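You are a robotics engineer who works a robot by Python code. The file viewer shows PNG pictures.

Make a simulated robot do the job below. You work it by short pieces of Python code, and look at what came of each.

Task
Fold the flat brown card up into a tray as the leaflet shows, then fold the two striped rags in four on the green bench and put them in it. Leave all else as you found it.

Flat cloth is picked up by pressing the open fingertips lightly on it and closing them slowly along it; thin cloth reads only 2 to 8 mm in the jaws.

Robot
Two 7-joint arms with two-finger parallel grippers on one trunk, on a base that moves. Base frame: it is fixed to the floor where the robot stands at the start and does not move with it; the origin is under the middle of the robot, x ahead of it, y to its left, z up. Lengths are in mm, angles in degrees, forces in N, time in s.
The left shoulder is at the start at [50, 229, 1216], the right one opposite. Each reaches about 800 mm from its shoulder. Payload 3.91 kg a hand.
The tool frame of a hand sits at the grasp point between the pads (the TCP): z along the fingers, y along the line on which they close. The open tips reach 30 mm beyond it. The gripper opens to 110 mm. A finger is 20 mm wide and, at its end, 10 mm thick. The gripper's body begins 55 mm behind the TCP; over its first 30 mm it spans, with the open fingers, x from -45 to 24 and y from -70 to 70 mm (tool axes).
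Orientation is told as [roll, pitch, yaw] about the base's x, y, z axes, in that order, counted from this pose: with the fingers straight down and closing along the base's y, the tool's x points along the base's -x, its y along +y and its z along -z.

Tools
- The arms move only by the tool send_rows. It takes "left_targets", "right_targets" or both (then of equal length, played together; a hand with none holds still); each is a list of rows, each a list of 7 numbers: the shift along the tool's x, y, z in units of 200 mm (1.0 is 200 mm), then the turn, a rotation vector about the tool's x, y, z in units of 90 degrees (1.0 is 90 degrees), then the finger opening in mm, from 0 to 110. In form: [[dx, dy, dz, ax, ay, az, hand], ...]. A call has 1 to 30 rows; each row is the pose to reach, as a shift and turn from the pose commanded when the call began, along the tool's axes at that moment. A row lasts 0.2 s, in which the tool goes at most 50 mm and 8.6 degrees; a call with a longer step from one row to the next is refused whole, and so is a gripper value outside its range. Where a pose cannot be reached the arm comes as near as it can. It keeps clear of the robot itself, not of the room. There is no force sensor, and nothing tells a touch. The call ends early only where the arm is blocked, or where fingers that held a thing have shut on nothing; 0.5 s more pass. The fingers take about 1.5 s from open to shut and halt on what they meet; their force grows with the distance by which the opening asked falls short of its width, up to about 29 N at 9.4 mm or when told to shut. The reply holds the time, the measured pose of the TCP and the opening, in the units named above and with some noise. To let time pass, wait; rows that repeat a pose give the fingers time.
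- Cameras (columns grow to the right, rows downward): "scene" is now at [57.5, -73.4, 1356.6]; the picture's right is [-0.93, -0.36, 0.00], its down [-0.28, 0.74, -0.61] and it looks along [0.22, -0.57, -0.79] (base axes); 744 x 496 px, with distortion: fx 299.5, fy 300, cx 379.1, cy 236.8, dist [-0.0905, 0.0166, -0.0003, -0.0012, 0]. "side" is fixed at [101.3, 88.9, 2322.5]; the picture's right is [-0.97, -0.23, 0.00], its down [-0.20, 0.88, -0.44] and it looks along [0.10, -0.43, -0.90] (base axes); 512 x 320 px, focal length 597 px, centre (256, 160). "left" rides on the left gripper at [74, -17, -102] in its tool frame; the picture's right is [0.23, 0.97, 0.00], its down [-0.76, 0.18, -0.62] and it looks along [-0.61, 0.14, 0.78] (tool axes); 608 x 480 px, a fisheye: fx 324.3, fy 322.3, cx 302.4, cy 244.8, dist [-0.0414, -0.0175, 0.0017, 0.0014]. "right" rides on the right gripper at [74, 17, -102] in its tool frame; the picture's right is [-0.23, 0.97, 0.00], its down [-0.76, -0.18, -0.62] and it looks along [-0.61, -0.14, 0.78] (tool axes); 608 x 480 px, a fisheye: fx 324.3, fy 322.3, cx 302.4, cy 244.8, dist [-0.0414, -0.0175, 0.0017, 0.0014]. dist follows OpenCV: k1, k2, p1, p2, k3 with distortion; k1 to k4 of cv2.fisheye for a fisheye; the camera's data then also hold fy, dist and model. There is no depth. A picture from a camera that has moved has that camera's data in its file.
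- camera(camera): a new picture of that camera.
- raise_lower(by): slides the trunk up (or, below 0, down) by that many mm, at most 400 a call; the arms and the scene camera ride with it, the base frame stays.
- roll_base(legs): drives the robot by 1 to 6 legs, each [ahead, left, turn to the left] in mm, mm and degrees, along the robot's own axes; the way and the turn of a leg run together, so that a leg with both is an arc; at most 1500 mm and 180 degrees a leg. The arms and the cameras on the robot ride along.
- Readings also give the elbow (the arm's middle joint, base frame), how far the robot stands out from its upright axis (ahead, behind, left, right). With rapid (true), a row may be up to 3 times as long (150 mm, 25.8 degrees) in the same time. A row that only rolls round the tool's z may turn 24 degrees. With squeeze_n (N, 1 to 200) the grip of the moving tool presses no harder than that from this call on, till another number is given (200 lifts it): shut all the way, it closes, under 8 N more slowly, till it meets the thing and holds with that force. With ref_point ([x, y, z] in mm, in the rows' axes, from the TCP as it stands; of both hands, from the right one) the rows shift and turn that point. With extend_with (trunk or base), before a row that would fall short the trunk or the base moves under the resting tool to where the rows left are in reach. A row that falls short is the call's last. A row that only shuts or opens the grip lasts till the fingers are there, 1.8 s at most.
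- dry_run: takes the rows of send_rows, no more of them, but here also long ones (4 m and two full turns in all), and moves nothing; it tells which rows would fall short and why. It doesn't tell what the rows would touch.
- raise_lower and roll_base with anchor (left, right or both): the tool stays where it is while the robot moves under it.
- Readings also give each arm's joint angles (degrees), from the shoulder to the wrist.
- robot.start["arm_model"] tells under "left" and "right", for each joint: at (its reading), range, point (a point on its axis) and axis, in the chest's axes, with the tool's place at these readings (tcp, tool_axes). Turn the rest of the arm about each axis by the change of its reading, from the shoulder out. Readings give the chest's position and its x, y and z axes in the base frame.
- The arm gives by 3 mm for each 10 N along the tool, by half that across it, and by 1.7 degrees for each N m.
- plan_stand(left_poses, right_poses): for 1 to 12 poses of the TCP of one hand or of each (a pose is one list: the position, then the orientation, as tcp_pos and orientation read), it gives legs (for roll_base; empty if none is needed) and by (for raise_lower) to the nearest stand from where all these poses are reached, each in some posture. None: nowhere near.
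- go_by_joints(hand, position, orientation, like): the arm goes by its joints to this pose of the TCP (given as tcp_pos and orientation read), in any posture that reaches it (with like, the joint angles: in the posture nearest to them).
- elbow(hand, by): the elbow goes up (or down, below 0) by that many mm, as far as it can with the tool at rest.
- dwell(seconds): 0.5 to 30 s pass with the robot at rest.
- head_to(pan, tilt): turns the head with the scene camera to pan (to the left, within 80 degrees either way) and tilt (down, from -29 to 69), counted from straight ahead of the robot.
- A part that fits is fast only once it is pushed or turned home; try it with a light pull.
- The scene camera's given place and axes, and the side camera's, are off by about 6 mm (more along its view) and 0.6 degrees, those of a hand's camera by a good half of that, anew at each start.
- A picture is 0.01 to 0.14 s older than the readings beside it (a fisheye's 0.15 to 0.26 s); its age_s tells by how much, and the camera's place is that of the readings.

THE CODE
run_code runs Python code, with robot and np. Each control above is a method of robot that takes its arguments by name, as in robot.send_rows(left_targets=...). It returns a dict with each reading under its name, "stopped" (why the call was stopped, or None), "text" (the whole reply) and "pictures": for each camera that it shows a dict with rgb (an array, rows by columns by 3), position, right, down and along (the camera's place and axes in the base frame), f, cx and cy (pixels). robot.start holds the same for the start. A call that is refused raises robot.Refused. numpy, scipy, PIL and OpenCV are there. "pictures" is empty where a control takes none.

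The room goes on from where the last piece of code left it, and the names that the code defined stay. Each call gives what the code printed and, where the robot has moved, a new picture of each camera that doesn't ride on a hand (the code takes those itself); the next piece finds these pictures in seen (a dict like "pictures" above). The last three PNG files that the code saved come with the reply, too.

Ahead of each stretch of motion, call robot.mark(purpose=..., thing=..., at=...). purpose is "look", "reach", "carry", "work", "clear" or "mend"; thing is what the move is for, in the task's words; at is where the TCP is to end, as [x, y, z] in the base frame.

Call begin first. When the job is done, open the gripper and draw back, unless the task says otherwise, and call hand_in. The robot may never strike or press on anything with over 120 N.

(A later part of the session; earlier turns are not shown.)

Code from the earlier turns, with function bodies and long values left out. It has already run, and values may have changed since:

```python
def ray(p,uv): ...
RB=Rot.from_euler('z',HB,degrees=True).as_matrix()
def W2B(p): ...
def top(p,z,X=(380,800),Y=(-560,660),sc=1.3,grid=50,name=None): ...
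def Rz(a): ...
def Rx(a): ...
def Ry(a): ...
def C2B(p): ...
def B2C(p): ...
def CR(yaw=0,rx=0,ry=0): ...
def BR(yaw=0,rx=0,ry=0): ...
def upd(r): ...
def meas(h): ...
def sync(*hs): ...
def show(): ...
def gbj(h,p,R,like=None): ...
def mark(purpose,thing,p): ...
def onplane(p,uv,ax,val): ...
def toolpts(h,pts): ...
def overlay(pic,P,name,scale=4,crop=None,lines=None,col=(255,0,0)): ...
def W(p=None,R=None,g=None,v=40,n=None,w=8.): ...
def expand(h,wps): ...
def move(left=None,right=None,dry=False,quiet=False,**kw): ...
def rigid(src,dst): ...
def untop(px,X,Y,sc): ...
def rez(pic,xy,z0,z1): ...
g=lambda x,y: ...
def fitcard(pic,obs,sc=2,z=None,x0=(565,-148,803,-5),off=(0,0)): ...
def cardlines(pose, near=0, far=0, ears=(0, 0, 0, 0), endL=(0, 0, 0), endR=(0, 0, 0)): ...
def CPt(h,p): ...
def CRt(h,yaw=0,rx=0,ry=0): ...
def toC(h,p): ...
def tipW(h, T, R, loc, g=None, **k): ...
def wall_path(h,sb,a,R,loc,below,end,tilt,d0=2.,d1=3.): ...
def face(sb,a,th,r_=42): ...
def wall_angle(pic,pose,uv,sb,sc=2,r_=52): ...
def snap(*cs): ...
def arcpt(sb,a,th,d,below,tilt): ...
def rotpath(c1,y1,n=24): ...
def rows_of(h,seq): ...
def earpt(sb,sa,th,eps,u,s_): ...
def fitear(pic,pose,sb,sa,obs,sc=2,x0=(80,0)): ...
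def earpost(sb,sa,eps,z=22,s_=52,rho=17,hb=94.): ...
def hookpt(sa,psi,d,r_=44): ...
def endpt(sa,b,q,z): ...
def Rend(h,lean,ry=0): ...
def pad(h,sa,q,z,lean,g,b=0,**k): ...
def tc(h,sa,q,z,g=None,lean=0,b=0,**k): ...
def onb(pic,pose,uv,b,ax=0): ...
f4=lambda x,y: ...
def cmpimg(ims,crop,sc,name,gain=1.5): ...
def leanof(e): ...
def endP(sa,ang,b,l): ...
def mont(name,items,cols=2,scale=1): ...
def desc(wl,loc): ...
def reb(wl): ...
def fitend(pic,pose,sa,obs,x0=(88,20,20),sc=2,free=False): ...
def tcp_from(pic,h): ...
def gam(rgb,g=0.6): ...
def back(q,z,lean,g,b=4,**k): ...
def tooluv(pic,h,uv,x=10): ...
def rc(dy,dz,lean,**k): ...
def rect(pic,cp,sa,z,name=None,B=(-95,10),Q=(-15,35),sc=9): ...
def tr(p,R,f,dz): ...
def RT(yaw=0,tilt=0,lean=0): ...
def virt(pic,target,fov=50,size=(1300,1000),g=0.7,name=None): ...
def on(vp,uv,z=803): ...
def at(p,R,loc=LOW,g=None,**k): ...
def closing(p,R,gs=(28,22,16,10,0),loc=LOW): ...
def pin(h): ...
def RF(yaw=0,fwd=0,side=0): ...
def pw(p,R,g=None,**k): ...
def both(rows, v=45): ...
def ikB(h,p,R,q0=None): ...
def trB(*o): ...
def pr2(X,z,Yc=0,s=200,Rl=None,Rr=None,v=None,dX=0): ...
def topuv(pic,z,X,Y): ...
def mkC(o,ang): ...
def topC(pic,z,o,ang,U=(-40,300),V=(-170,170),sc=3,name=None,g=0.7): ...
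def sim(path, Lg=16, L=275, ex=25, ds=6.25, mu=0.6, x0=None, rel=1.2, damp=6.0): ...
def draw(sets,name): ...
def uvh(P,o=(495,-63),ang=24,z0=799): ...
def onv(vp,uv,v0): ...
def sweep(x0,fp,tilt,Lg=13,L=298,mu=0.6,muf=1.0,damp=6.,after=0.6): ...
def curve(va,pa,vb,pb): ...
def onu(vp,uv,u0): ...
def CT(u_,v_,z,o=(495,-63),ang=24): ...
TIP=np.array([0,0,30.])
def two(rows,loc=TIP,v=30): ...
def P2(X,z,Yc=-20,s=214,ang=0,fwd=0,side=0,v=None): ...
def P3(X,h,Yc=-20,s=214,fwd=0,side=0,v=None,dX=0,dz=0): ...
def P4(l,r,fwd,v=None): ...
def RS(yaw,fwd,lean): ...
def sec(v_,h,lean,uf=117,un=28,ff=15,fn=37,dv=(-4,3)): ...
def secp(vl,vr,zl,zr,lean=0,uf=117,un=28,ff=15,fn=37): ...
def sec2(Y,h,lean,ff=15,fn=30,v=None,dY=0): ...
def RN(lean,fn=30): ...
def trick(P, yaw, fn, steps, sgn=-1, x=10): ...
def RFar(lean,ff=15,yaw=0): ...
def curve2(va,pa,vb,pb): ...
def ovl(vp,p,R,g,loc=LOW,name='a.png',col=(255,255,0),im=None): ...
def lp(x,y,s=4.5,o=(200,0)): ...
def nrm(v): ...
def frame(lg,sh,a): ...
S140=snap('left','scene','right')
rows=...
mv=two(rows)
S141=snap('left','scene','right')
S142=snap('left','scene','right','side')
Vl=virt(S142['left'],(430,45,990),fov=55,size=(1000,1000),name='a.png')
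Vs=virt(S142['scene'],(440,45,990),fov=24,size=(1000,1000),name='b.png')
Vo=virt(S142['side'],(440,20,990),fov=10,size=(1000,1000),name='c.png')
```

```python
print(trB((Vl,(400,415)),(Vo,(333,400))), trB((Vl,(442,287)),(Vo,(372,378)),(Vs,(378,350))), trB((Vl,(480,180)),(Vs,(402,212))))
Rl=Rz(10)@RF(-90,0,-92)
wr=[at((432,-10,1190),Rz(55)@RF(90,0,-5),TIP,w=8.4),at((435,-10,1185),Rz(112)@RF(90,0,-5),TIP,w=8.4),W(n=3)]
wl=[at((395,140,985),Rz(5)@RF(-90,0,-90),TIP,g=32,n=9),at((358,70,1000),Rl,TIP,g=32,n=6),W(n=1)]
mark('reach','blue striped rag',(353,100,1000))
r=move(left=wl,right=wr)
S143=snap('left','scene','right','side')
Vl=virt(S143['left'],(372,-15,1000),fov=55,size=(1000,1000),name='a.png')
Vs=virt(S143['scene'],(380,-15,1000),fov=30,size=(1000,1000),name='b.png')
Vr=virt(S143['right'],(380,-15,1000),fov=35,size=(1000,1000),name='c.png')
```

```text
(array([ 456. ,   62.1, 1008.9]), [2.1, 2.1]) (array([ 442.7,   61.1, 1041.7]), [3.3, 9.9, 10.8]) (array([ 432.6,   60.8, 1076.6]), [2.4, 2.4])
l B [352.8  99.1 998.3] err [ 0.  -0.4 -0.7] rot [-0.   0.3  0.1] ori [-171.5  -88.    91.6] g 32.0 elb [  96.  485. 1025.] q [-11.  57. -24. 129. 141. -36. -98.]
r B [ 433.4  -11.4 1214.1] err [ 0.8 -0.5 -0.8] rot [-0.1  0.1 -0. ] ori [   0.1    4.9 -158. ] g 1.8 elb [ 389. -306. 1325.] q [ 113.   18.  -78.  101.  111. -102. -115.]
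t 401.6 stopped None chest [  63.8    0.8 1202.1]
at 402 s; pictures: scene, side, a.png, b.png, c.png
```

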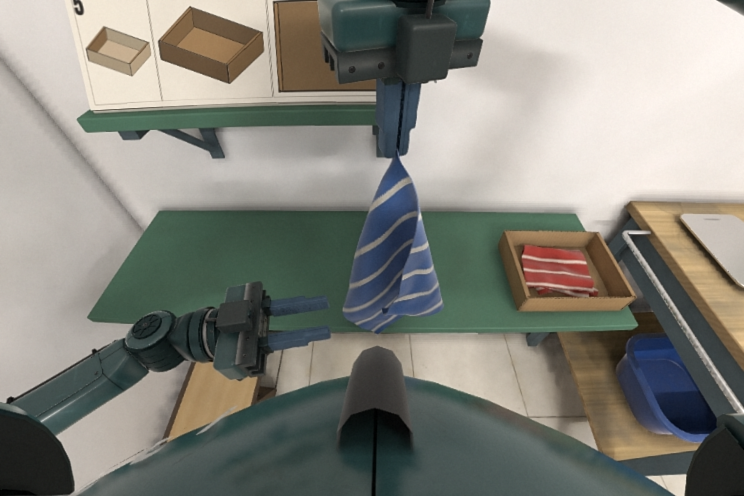

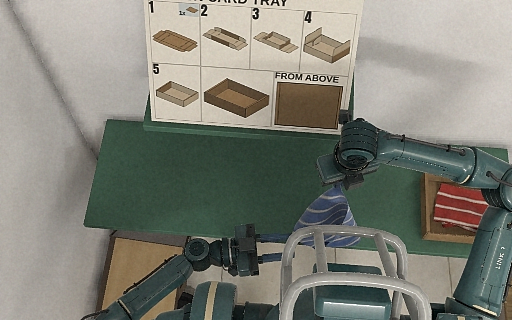

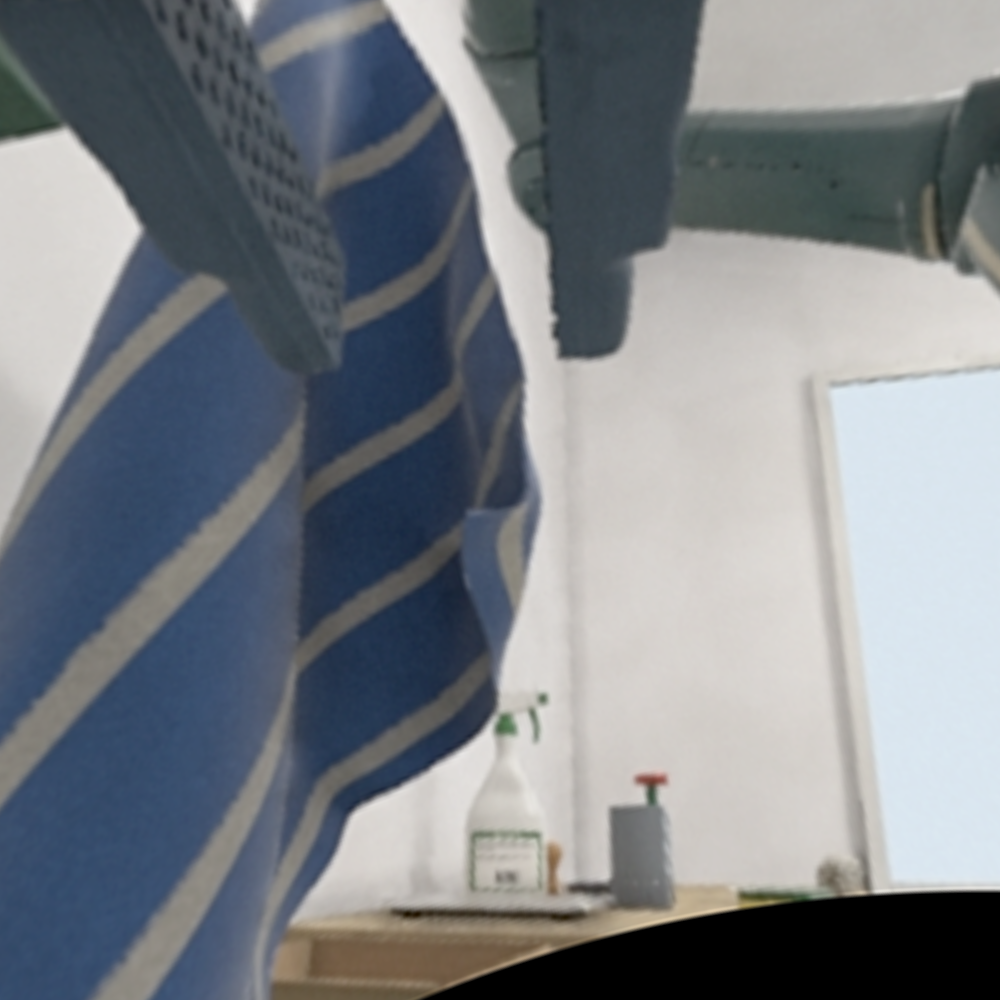

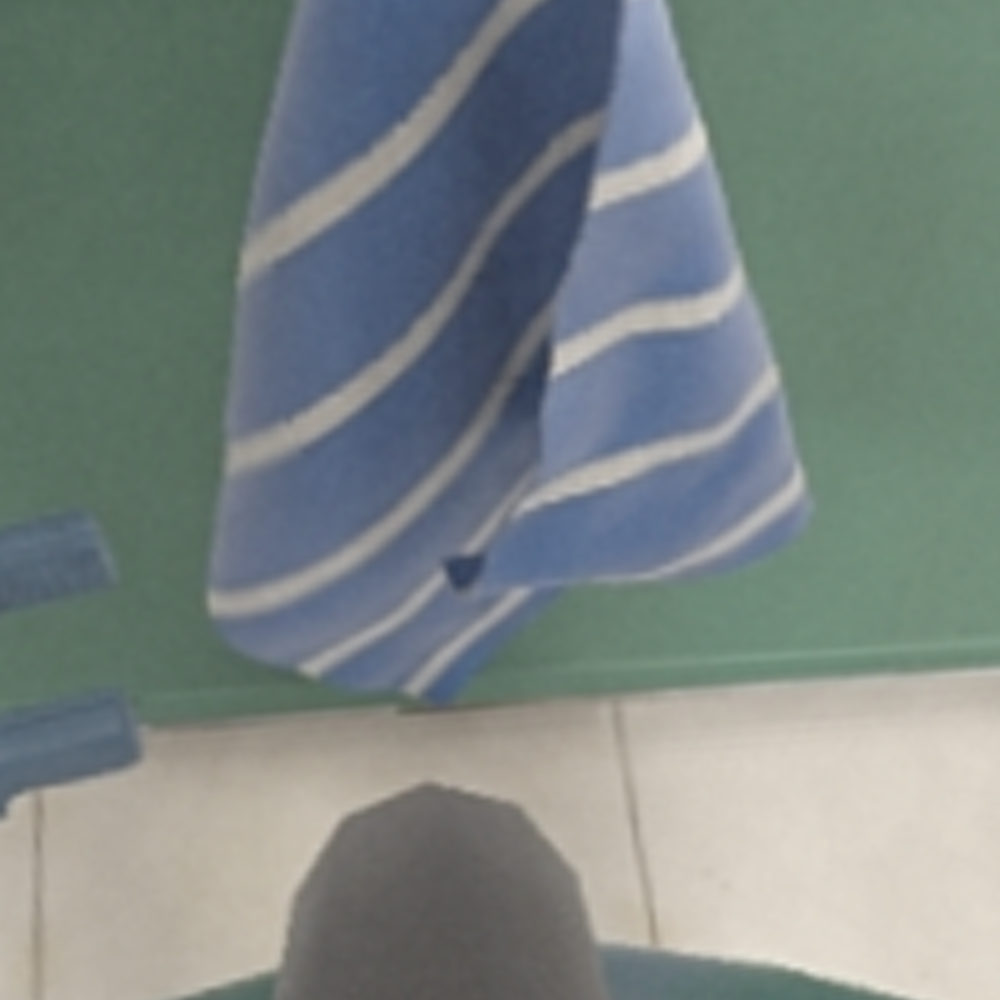

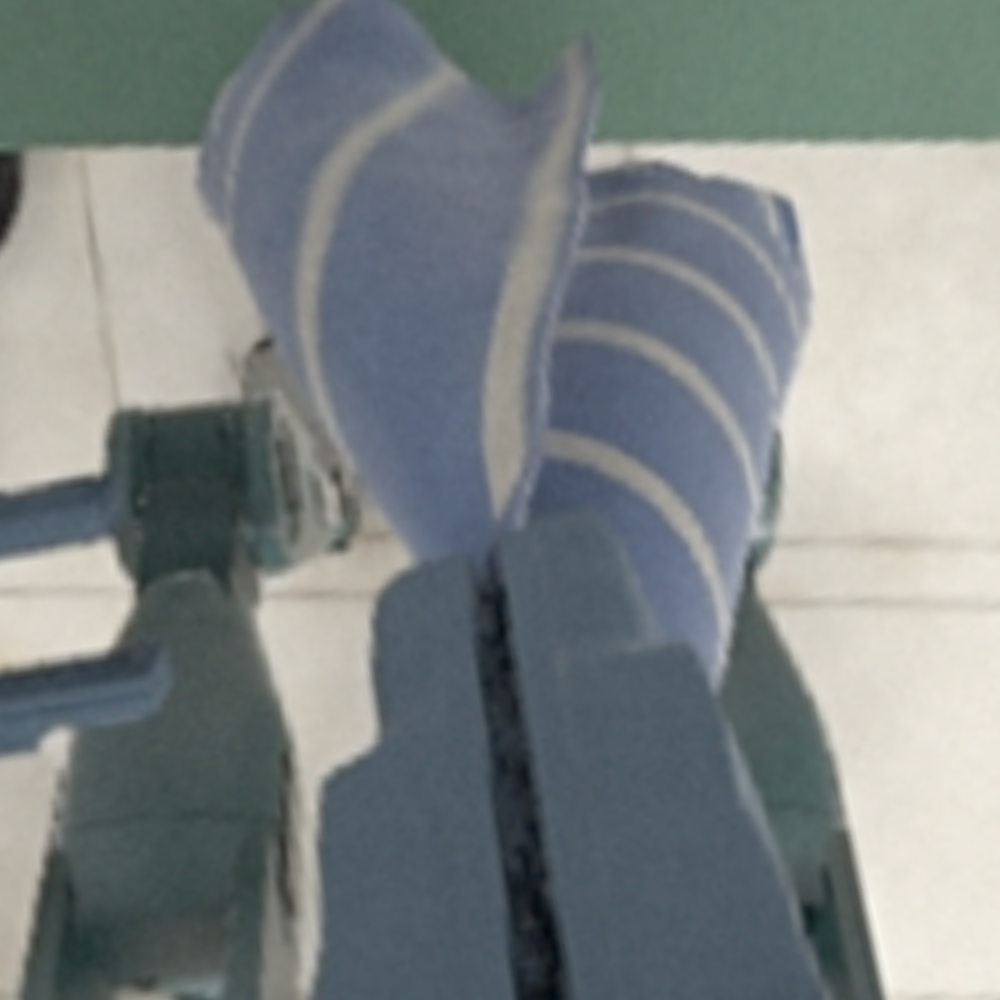

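```python
S144=snap('left','scene')
Vl=virt(S144['left'],(372,-12,998),fov=26,size=(1000,1000),name='a.png')
Vs=virt(S144['scene'],(372,-12,998),fov=13,size=(1000,1000),name='b.png')
p,R=meas('left'); 
Vs_=virt(S144['scene'],(360,60,1000),fov=16,size=(1000,1000)); ovl(Vs_,p+R@TIP,R,32,loc=TIP,name='c.png');
```

```text
at 404 s; pictures: a.png, b.png, c.png
```

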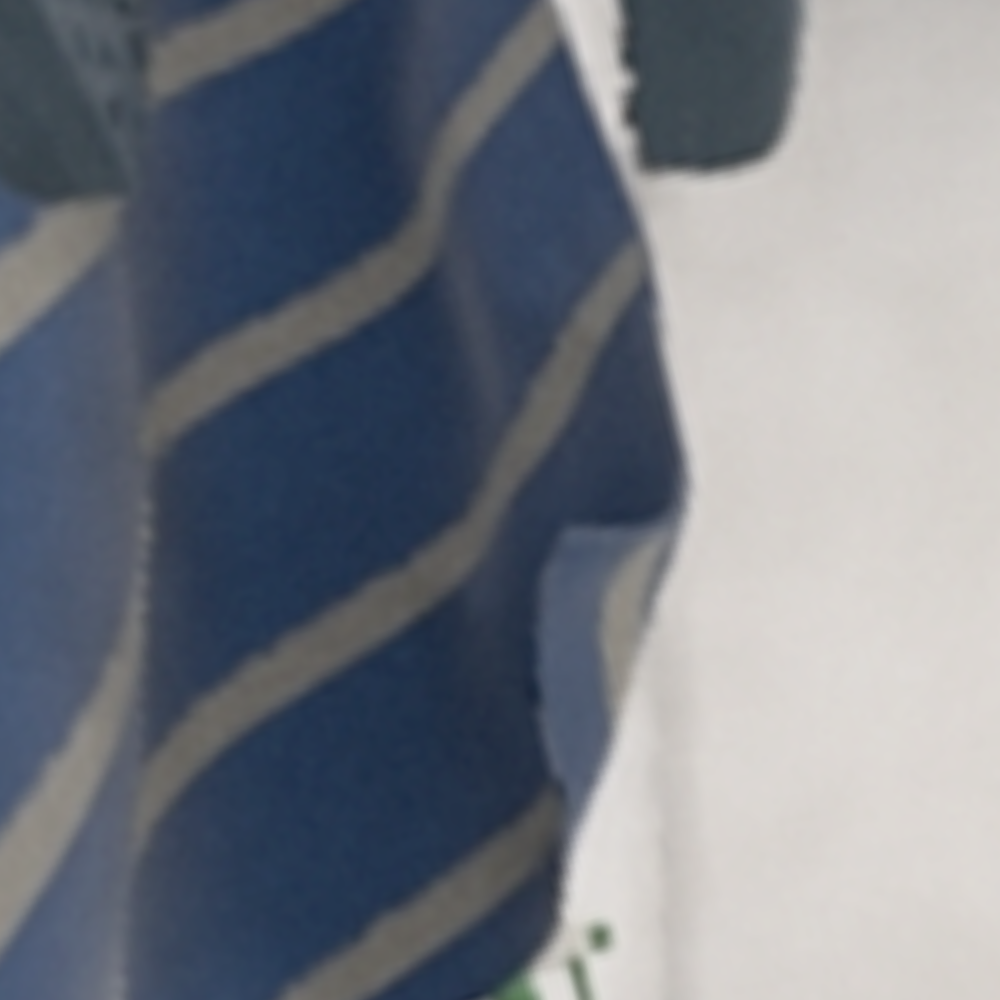

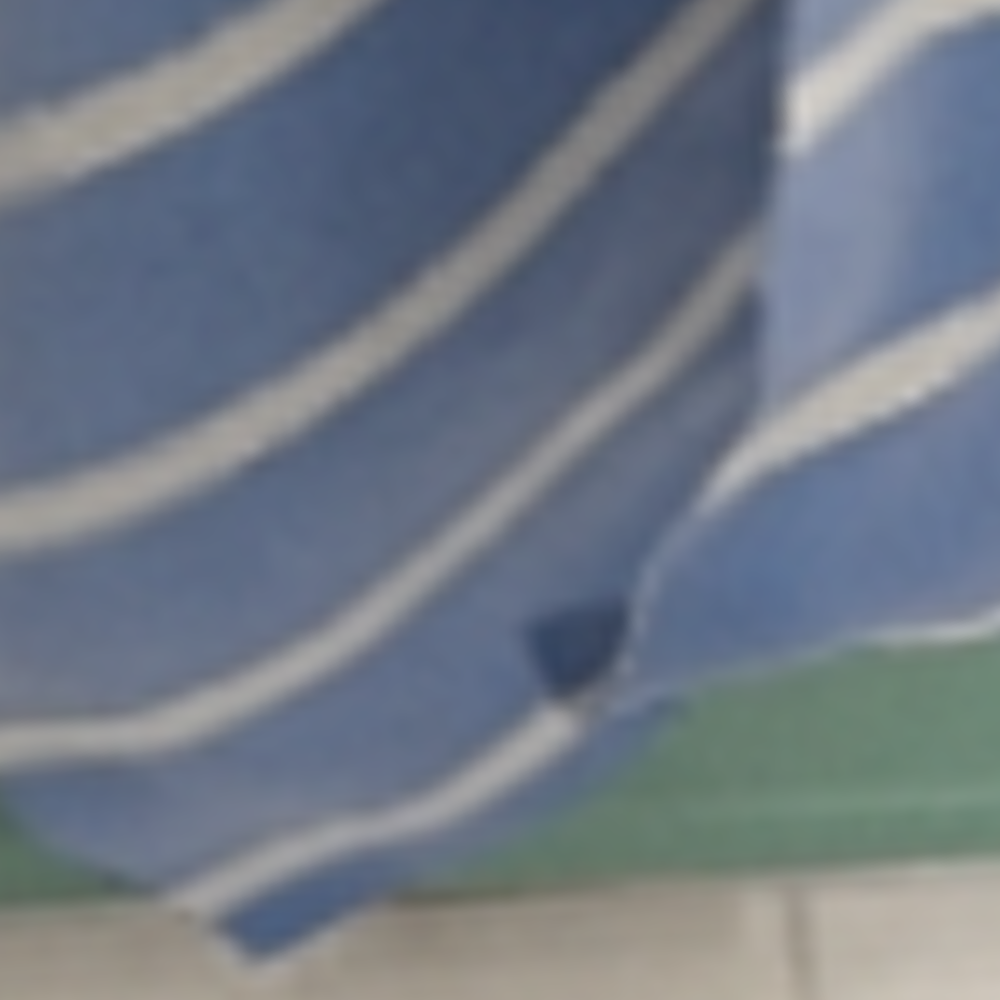

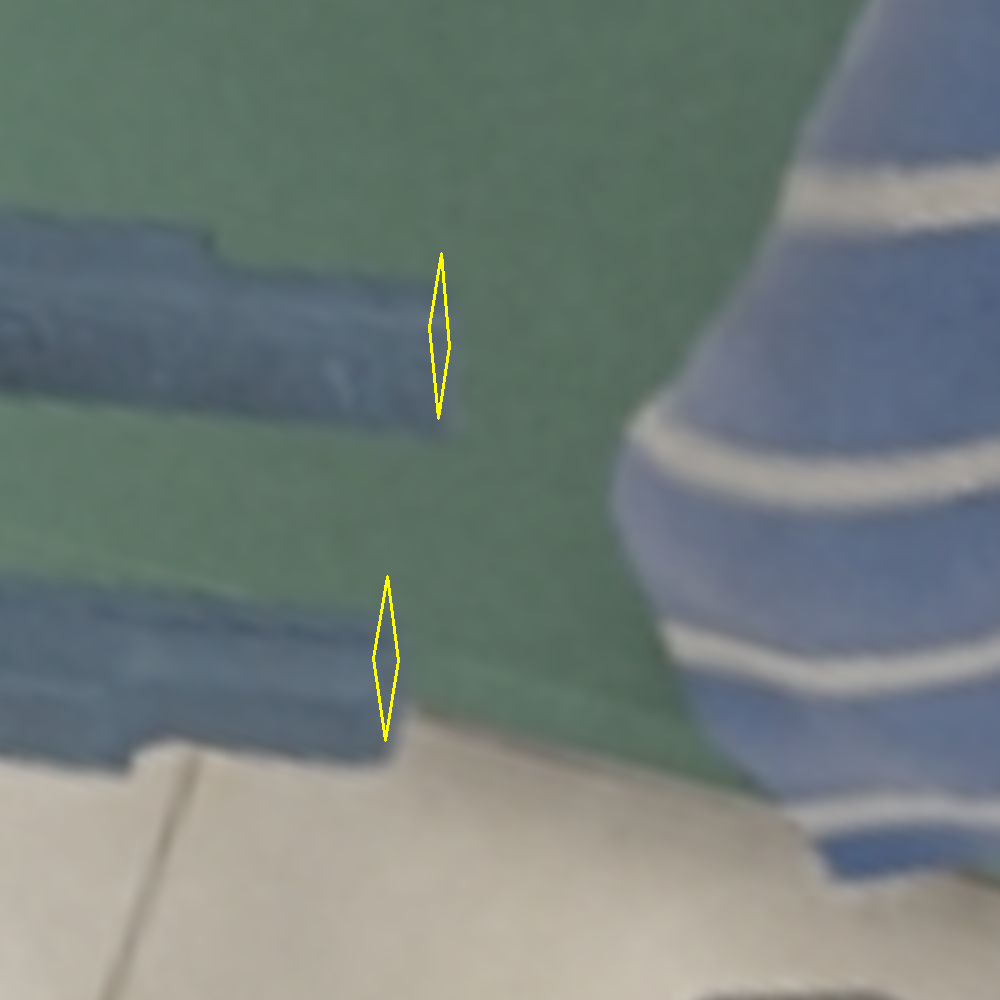

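```python
d=np.array([19,33])
for nm,a,b in [('corner',(560,524),(520,625)),('stripe1 end',(657,532),(572,703)),('curl',(690,490),(622,680)),('st2',(642,255),(715,490)),('st3',(552,15),(790,130))]:
    print(nm,trB((Vl,a),(Vs,np.array(b)-d)))
# long edge further
for a in [(538,600),(540,700),(565,810)]:
    o=W2B(Vl['position']); dd=RB.T@ray(Vl,a); print(a,[ (o+dd*(y-o[1])/dd[1]).round(1) for y in (-15,-30,-45)])
print(W2B(Vl['position']))
```

```text
corner (array([365. , -11.4, 994.3]), [0.5, 0.5])
stripe1 end (array([356.2, -15.7, 994.3]), [0.1, 0.1])
curl (array([ 354.1,  -20.3, 1000.7]), [0.7, 0.7])
st2 (array([ 358. ,  -26.9, 1030.9]), [1.3, 1.3])
st3 (array([ 369.3,  -32.1, 1067.2]), [1.6, 1.6])
(538, 600) [array([368.7, -15. , 987.8]), array([372.4, -30. , 992.5]), array([376. , -45. , 997.3])]
(540, 700) [array([368.6, -15. , 977.1]), array([372.2, -30. , 981.1]), array([375.8, -45. , 985.1])]
(565, 810) [array([366.1, -15. , 965.7]), array([369.5, -30. , 968.8]), array([373., -45., 972.])]
[318.2 193.2 921.9]
at 404 s; pictures: none, as the robot has not moved
```

```python
z_=nrm((0.27,-0.95,-0.12)); u_=np.array([-0.52,-0.25,0.82]); u_=nrm(u_-z_*(u_@z_)); Rg=np.c_[-u_,np.cross(z_,-u_),z_]
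tg=np.array([363.5,-34,992.])
print(Rg.round(2))
mark('reach','blue striped rag',tg-30*z_)
wl=[at(tg-38*z_,Rg,TIP,g=30,v=18),W(n=1)]
r=move(left=wl)
S145=snap('left','scene')
Vl=virt(S145['left'],(360,-18,998),fov=45,size=(1000,1000))
Vs=virt(S145['scene'],(360,-12,998),fov=16,size=(1000,1000))
ovl(Vl,tg,Rg,30,loc=TIP,name='a.png'); p,R=meas('left'); im=ovl(Vs,tg,Rg,30,loc=TIP,name=None); ovl(Vs,p+R@TIP,R,30,loc=TIP,name='b.png',col=(255,0,0),im=im);
```

```text
[[ 0.5  0.8  0.3]
 [ 0.2  0.2 -0.9]
 [-0.8  0.6 -0.1]]
l B [ 345.2   30.1 1000.3] err [ 0.2 -0.9  0.1] rot [0.1 0.1 0. ] ori [  77.7  -54.9 -154. ] g 29.1 elb [ 161.  481. 1026.] q [ 12.  57. -54. 138.  80. -12. -74.]
r B [ 433.4  -11.5 1214.1] err [ 0.8 -0.6 -0.8] rot [-0.1  0.1 -0. ] ori [   0.1    4.9 -158. ] g 1.8 elb [ 389. -306. 1325.] q [ 113.   18.  -78.  100.  111. -102. -115.]
t 405.9 stopped None chest [  63.8    0.8 1201.7]
at 406 s; pictures: scene, side, a.png, b.png
```

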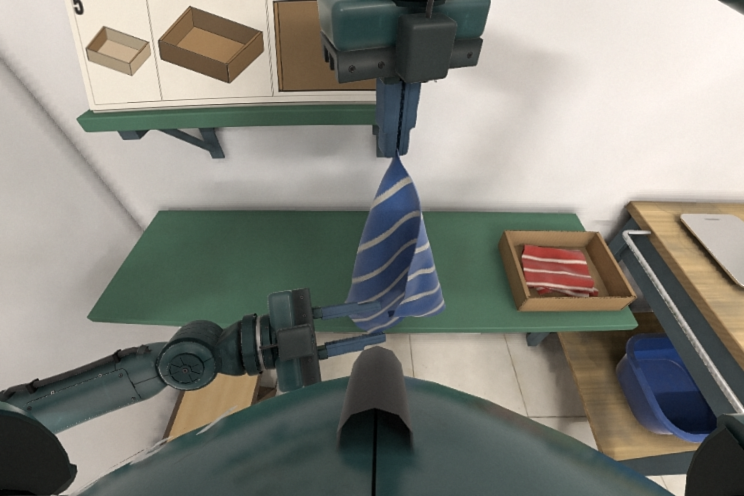

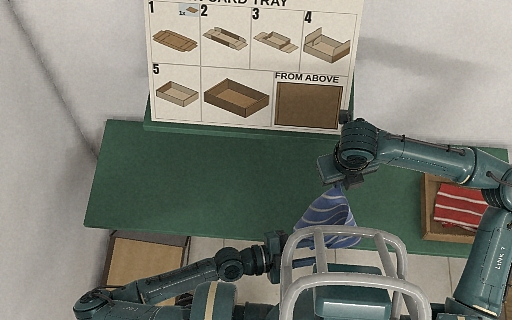

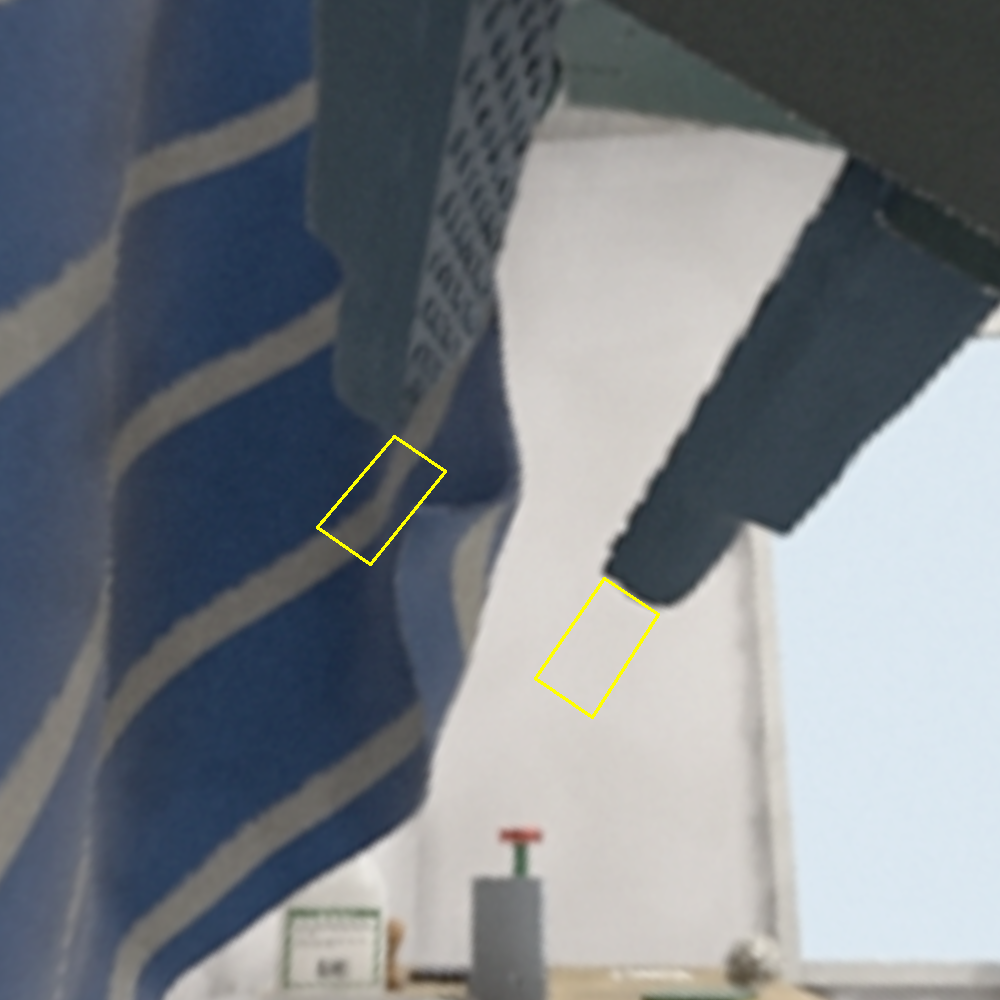

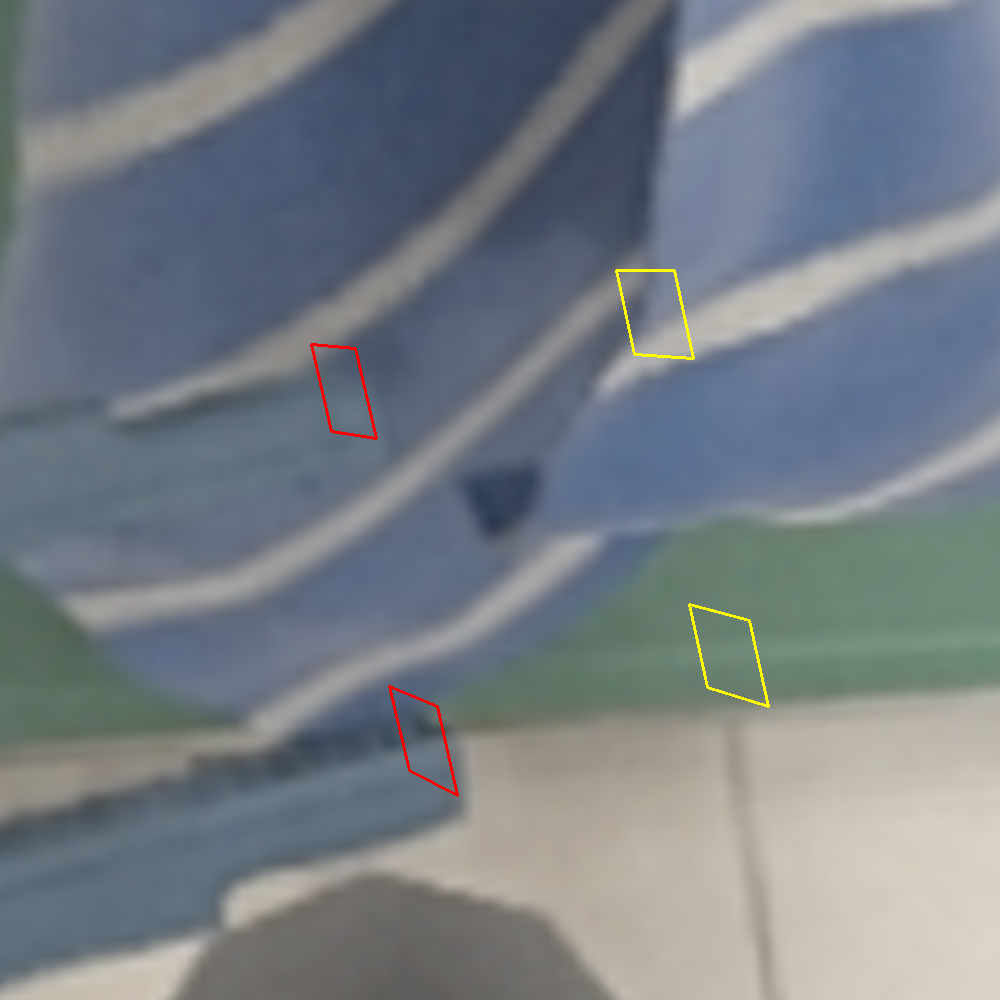

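```python
tg2=tg+1.5*Rg[:,1]+0.5*Rg[:,0]
r=move(left=[at(tg2,Rg,TIP,g=30,v=13),W(n=1)],quiet=True)
S146=snap('left','scene')
r=move(left=[W(g=g_,n=1) for g_ in (22,14,7,0,0)])
S147=snap('left','scene')
ims=[virt(S['left'],(360,-25,998),fov=55,size=(800,800))['rgb'] for S in (S146,S147)]+[virt(S['scene'],(360,-18,998),fov=16,size=(800,800))['rgb'] for S in (S146,S147)]
mont('a.png',ims,2,0.8)
```

```text
l B [357.2  -5.4 995.4] err [ 0.3 -0.4 -0.7] rot [0.1 0.2 0. ] ori [  77.6  -55.  -153.9] g 2.1 elb [166. 440. 979.] q [ 11.  45. -51. 135.  65. -20. -63.]
r B [ 433.4  -11.5 1214.1] err [ 0.8 -0.6 -0.8] rot [-0.1  0.1 -0. ] ori [   0.1    4.9 -158. ] g 1.8 elb [ 389. -306. 1325.] q [ 113.   18.  -78.  100.  111. -102. -115.]
t 410.4 stopped None chest [  63.8    0.8 1201.7]
at 410 s; pictures: scene, side, a.png
```

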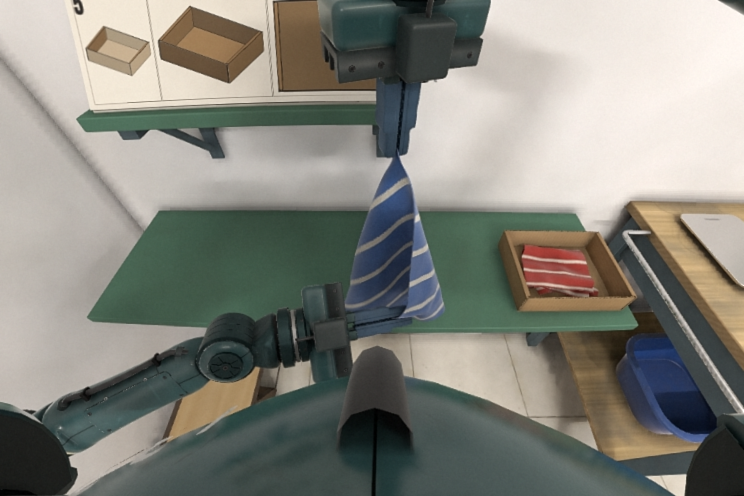

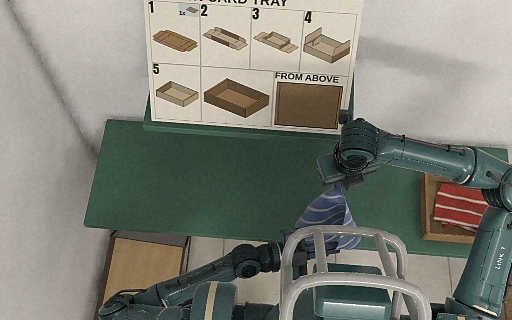

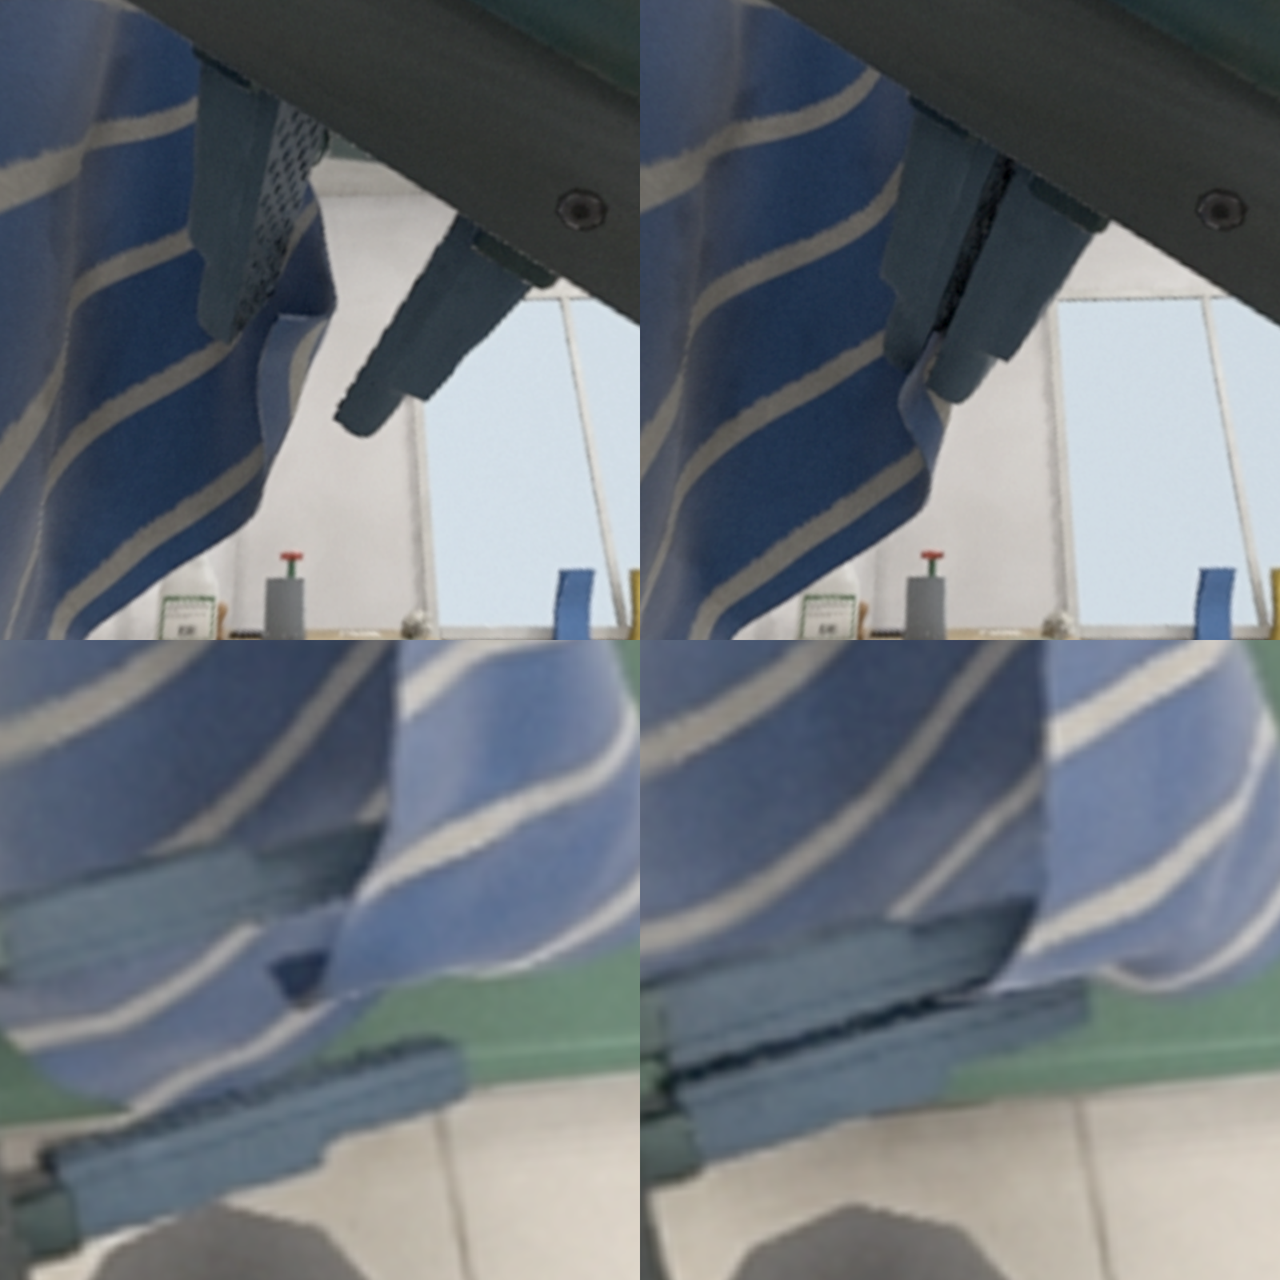

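```python
def RH(roll,pitch=0,yaw=0,cam=90): return Rz(yaw)@Ry(pitch)@Rx(-roll)@RF(cam,90,0)   # fingers +X, pitch>0 down
print(RH(0).round(1),RH(90).round(1))
for Yc in (-120,-40):
  for cam in (90,-90):
    print('Yc',Yc,'cam',cam)
    q=np.array([20,40,-40,110,0,-60,0.])
    for Y,h,ro in [(-110,12,0),(-85,75,45),(0,110,90),(85,75,135),(110,20,180)]:
        R=RH(ro,0,0,cam); w=at((470,Yc+Y,799+h),R,TIP); q,e,pts=ikB('right',w['p'],R,q); print('  ',ro,q.round(),round(e,1),pts[3].round(),pts[5].round())
print(robot.start['arm_model']['right']['range'])
```

```text
[[-0. -0.  1.]
 [-1.  0.  0.]
 [-0. -1. -0.]] [[-0. -0.  1.]
 [-0. -1. -0.]
 [ 1. -0. -0.]]
Yc -120 cam 90
   0 [  6.  49. -72. 102. -81. -70.  35.] 0.0 [ 143. -450.  986.] [ 250. -230.  811.]
   45 [  9.  52. -74. 116. -74. -73. -23.] 0.0 [ 155. -461. 1000.] [ 250. -205.  874.]
   90 [ 16.  40. -80. 120. -69. -79. -84.] 0.0 [ 188. -410.  960.] [ 250. -120.  909.]
   135 [  20.   23.  -87.  105.  -70.  -85. -129.] 0.0 [ 215. -329.  926.] [250. -35. 874.]
   180 [  22.   16.  -93.   90.  -69.  -87. -164.] 0.0 [ 227. -292.  919.] [250. -10. 819.]
Yc -120 cam -90
   0 [-30.  13. -11. 102.  43.  24.  56.] 0.0 [ -19. -294.  929.] [ 250. -230.  811.]
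   45 [-34.  -1.  -4. 116.  17.   8.  25.] 0.0 [ -44. -221.  935.] [ 250. -205.  874.]
   90 [-37. -18. -11. 120. -13.   5.  -8.] 0.0 [ -47. -131.  955.] [ 250. -120.  909.]
   135 [-33. -20. -21. 105.  24.  18. -96.] 0.0 [ -29. -116.  950.] [250. -35. 874.]
   180 [ -28.  -20.  -20.   90.   19.   28. -134.] 0.0 [  -5. -116.  938.] [250. -10. 819.]
Yc -40 cam 90
   0 [  8.  38. -76. 101. -79. -73.  25.] 0.0 [ 158. -401.  948.] [ 250. -150.  811.]
   45 [ 13.  39. -79. 113. -73. -77. -33.] 0.0 [ 177. -405.  954.] [ 250. -125.  874.]
   90 [ 19.  24. -84. 112. -68. -85. -90.] 0.0 [ 214. -338.  929.] [250. -40. 909.]
   135 [  23.    8.  -91.   93.  -67.  -89. -130.] 0.0 [ 236. -252.  917.] [250.  45. 874.]
   180 [  25.    1.  -97.   77.  -64.  -90. -164.] 0.0 [ 243. -213.  919.] [250.  70. 819.]
Yc -40 cam -90
   0 [-29.   2. -16. 101.  40.  25.  47.] 0.0 [ -17. -236.  920.] [ 250. -150.  811.]
   45 [-35. -12. -11. 113.  15.  11.  14.] 0.0 [ -41. -160.  942.] [ 250. -125.  874.]
   90 [-35. -20. -23. 112.  38.  14. -66.] 0.0 [ -37. -115.  956.] [250. -40. 909.]
   135 [ -26.  -20.  -33.   93.   45.   31. -118.] 0.0 [   2. -112.  937.] [250.  45. 874.]
   180 [ -19.  -20.  -34.   77.   41.   41. -153.] 0.0 [  35. -112.  925.] [250.  70. 819.]
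[[-66.0, 170.0], [-23.0, 147.0], [-147.0, 147.0], [2.0, 144.0], [-164.0, 164.0], [-115.0, 115.0], [-172.0, 172.0]]
at 410 s; pictures: none, as the robot has not moved
```

```python
def dr(L,Rr):
    n=max(len(L),len(Rr)); L=L+[L[-1]]*(n-len(L)); Rr=Rr+[Rr[-1]]*(n-len(Rr))
    f=lambda h,q:rows_of(h,[(at(p,R,TIP)['p'],R,0) for p,R in q])
    r=robot.dry_run(left_targets=f('left',L),right_targets=f('right',Rr)); print(r['text'][:900])
for Yc,X in ((-120,470),(-120,440),(-40,470)):
    L=[((420,120,1080),RF(-90,0,-40)),((520,Yc+250,900),RF(-90,0,-10))]
    Rr=[((430,-100,1100),RF(90,0,20)),((480,Yc-110,850),RF(90,10,10)),((430,Yc-110,830),RH(0,45))]+[((X,Yc+Y,799+h),RH(ro)) for Y,h,ro in [(-110,12,0),(-85,75,45),(0,110,90),(85,75,135),(110,20,170)]]
    dr(L,Rr)
```

```text
every row is in reach
every row is in reach
every row is in reach
at 410 s; pictures: scene, side
```

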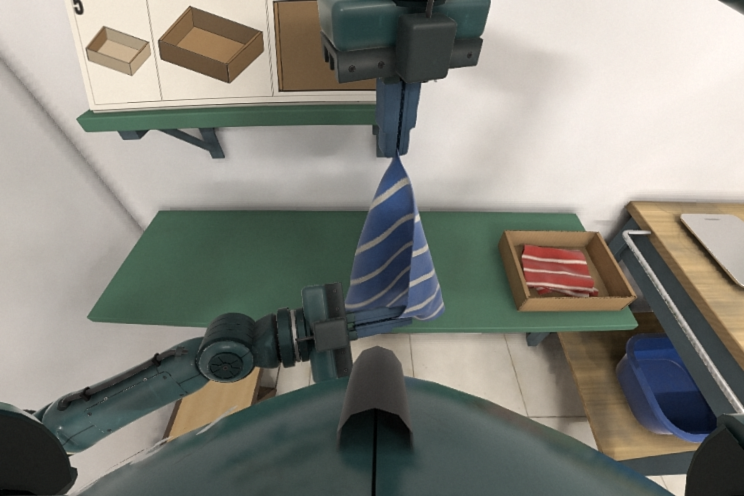

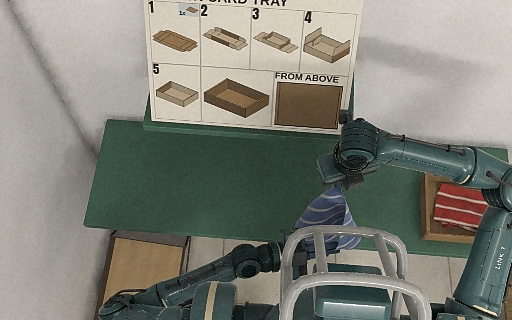

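```python
Yc=-30
rows=[((372,32,1012),RF(-100,8,-72),(427,-65,1158),RF(160,0,0),25),
      ((392,68,1060),RF(-92,12,-40),(414,-118,1115),RF(115,8,8),25),
      P2(405,1100,Yc,214,0,12,12,20)]
mv=two(rows); mv['left'].append(W(n=2)); mv['right'].append(W(n=2))
mark('work','blue striped rag',(400,83,1132))
r=move(**mv)
S148=snap('left','scene','right','side')
Vs=virt(S148['scene'],(405,Yc,980),fov=62,size=(1300,1000),name='a.png')
mont('b.png',[gam(S148['left']['rgb'],.7),gam(S148['right']['rgb'],.7)],2,1.3)
```

```text
l B [ 399.2   83.4 1132.3] err [0.3 0.2 0.1] rot [ 0.1 -0.1  0.1] ori [ 12.4 -11.6 -92.5] g 2.1 elb [ 374.  397. 1192.] q [  86.   35.  -60.  130.   92. -102.    2.]
r B [ 399.  -143.5 1123.8] err [ 0.1 -0.2 -1.4] rot [-0.2  0.1  0. ] ori [-12.1 -11.5  92.5] g 1.8 elb [ 289. -473. 1280.] q [114.  56. -92. 135. 103. -80. -11.]
t 414.2 stopped None chest [  63.8    1.  1201.8]
at 414 s; pictures: scene, side, a.png, b.png
```

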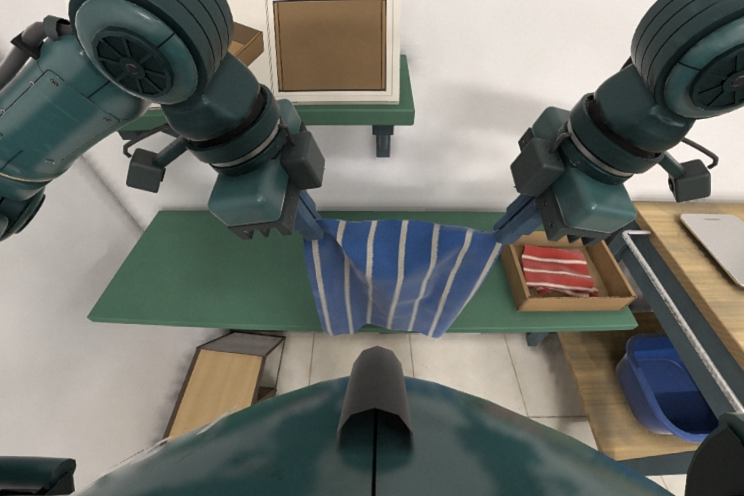

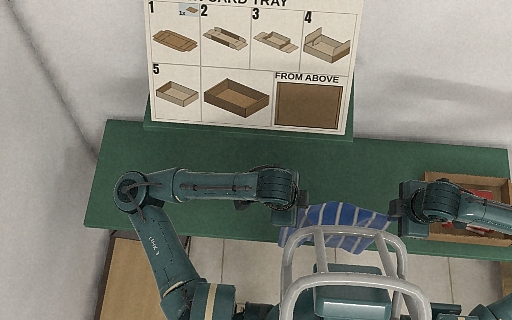

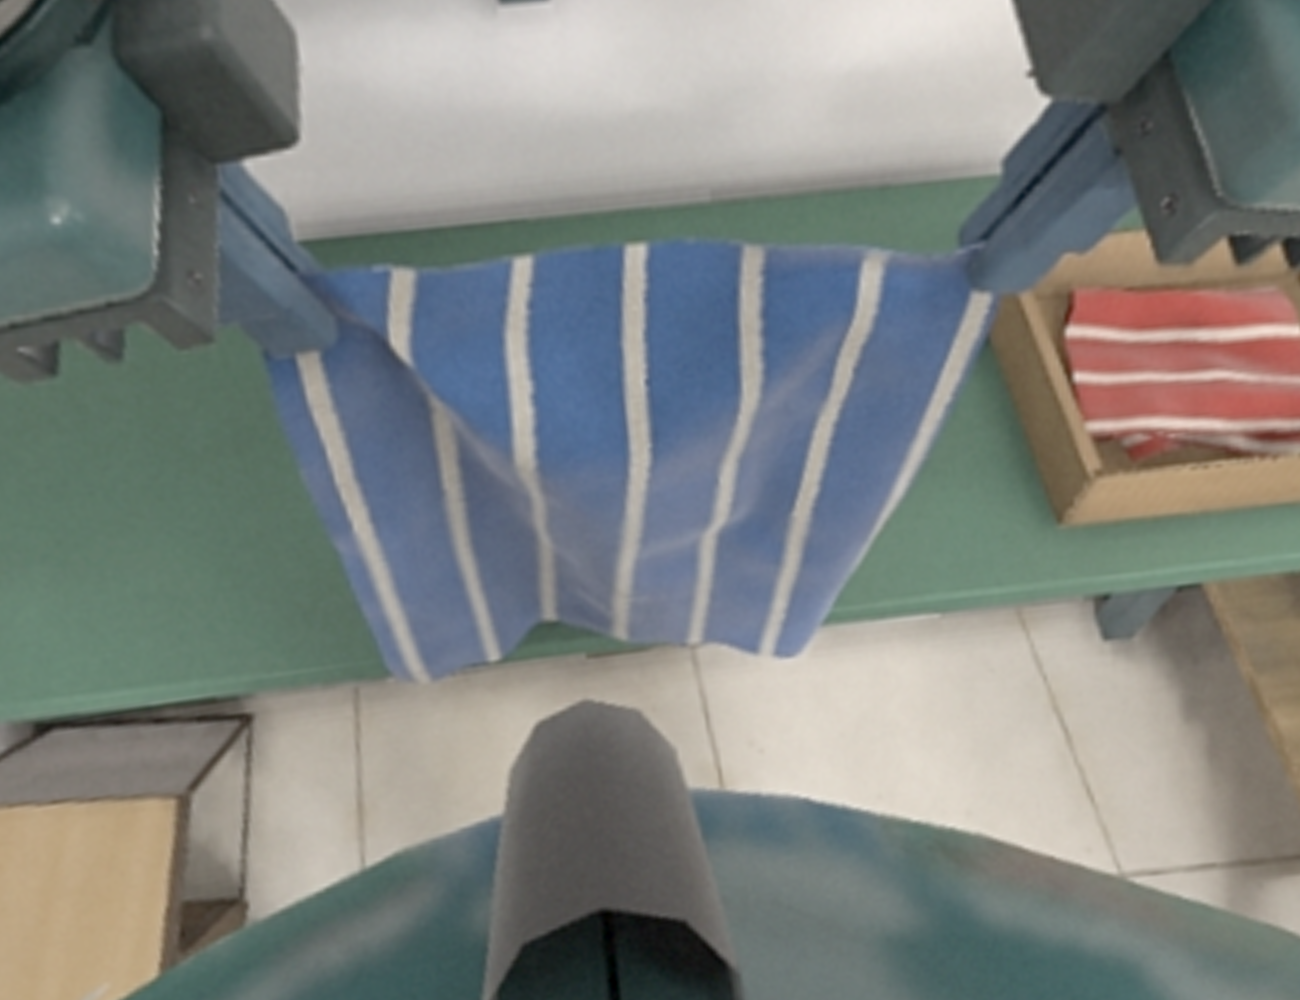

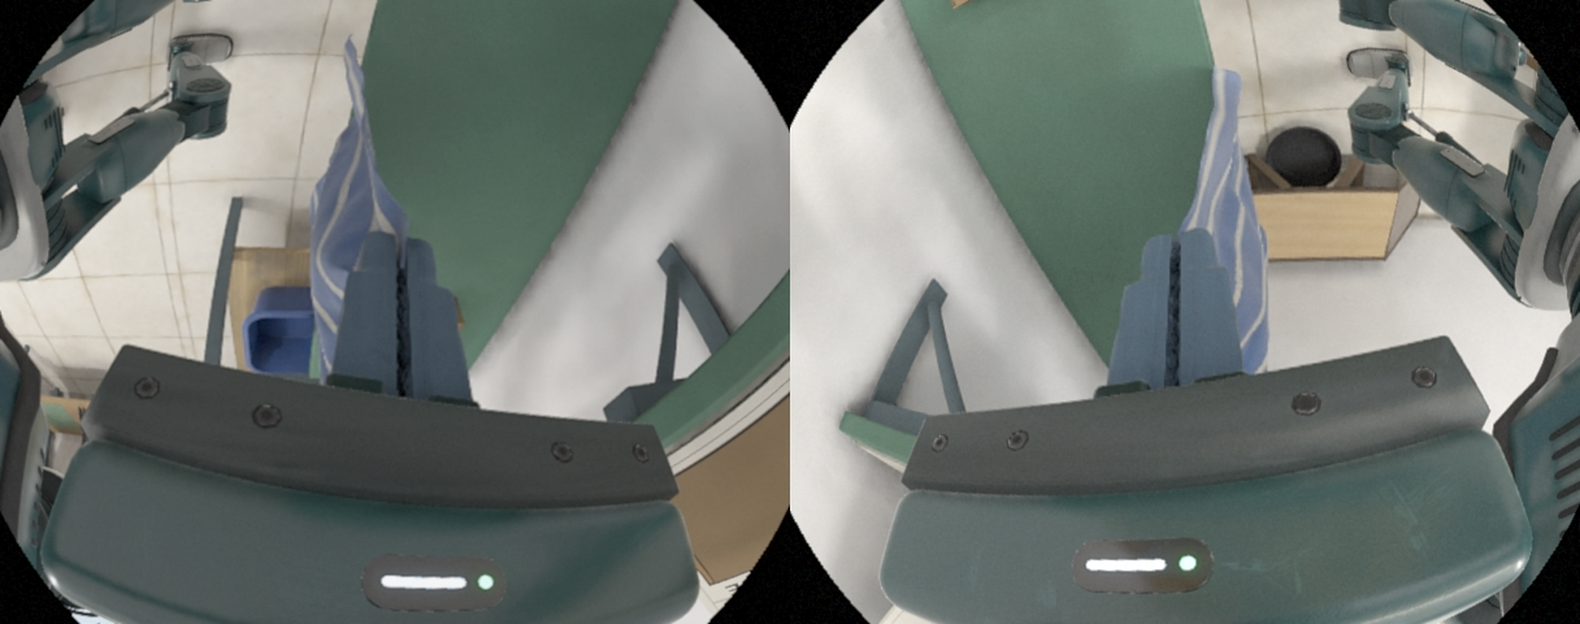

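```python
print('BL',trB((Vs,(405,680)),(S148['left'],(350/1.3,35/1.3))))
# top edge points on the plane X=400
def onX(vp,uv,X):
    o=W2B(vp['position']); d=RB.T@ray(vp,uv); return (o+d*(X-o[0])/d[0]).round(1)
pts=[onX(Vs,u,400) for u in [(402,268),(521,257),(636,244),(753,246),(874,252),(980,292),(308,352)]]
print(np.array(pts))
print([on(Vs,u,803) for u in [(100,707),(330,680),(900,607),(1250,572)]],[on(Vs,u,803) for u in [(100,690),(900,590)]])
```

```text
BL (array([406.1,  95.8, 832.8]), [0.2, 0.2])
[[ 400.    41.  1125.8]
 [ 400.     7.6 1125.6]
 [ 400.   -25.3 1126.2]
 [ 400.   -59.6 1120.9]
 [ 400.   -97.1 1113.4]
 [ 400.  -136.  1090.5]
 [ 400.    75.2 1094.9]]
[array([425.6, 262.3, 803. ]), array([424.7, 141.4, 803. ]), array([ 426. , -174.3,  803. ]), array([ 420.7, -378.2,  803. ])] [array([435.5, 263.6, 803. ]), array([ 436.4, -177. ,  803. ])]
at 414 s; pictures: none, as the robot has not moved
```

```python
s=222
rows=[P2(385,1020,Yc,s,0,8,11,35),P3(385,110,Yc,s,5,10,35),P3(440,62,Yc,s,8,10,28,dX=-4),P3(530,45,Yc,s,15,10,25,dX=-7),P3(610,42,Yc,s,22,10,22,dX=-7),P3(645,42,Yc,s,26,10,14,dX=-7)]
mv=two(rows); mv['left'].append(W(n=1)); mv['right'].append(W(n=1))
move(**mv,dry=True)
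mark('work','blue striped rag',(629,86,874))
r=move(**mv)
S149=snap('left','scene','right','side')
topC(S149['scene'],803,(0,0),0,U=(370,720),V=(-220,160),sc=3,name='a.png')
mont('b.png',[gam(S149['left']['rgb'],.7),gam(S149['right']['rgb'],.7)],2,1.3)
```

```text
22 rows; every row is in reach
l B [628.8  86.1 874.4] err [ 0.3 -0.1 -0.2] rot [-0.   0.2 -0.1] ori [ 26.1  -9.  -94.5] g 2.1 elb [ 370.  359. 1084.] q [ 65.  28. -83.  85.  51. -62. -30.]
r B [ 635.7 -147.2  866.5] err [ 0.2 -1.  -1.1] rot [ 0.  -0.1 -0. ] ori [-26.4  -9.   94.4] g 1.8 elb [ 377. -389. 1160.] q [  83.   35. -110.   87.   64.  -44.  -26.]
t 421.5 stopped None chest [  63.6    0.6 1200.7]
at 422 s; pictures: scene, side, a.png, b.png
```

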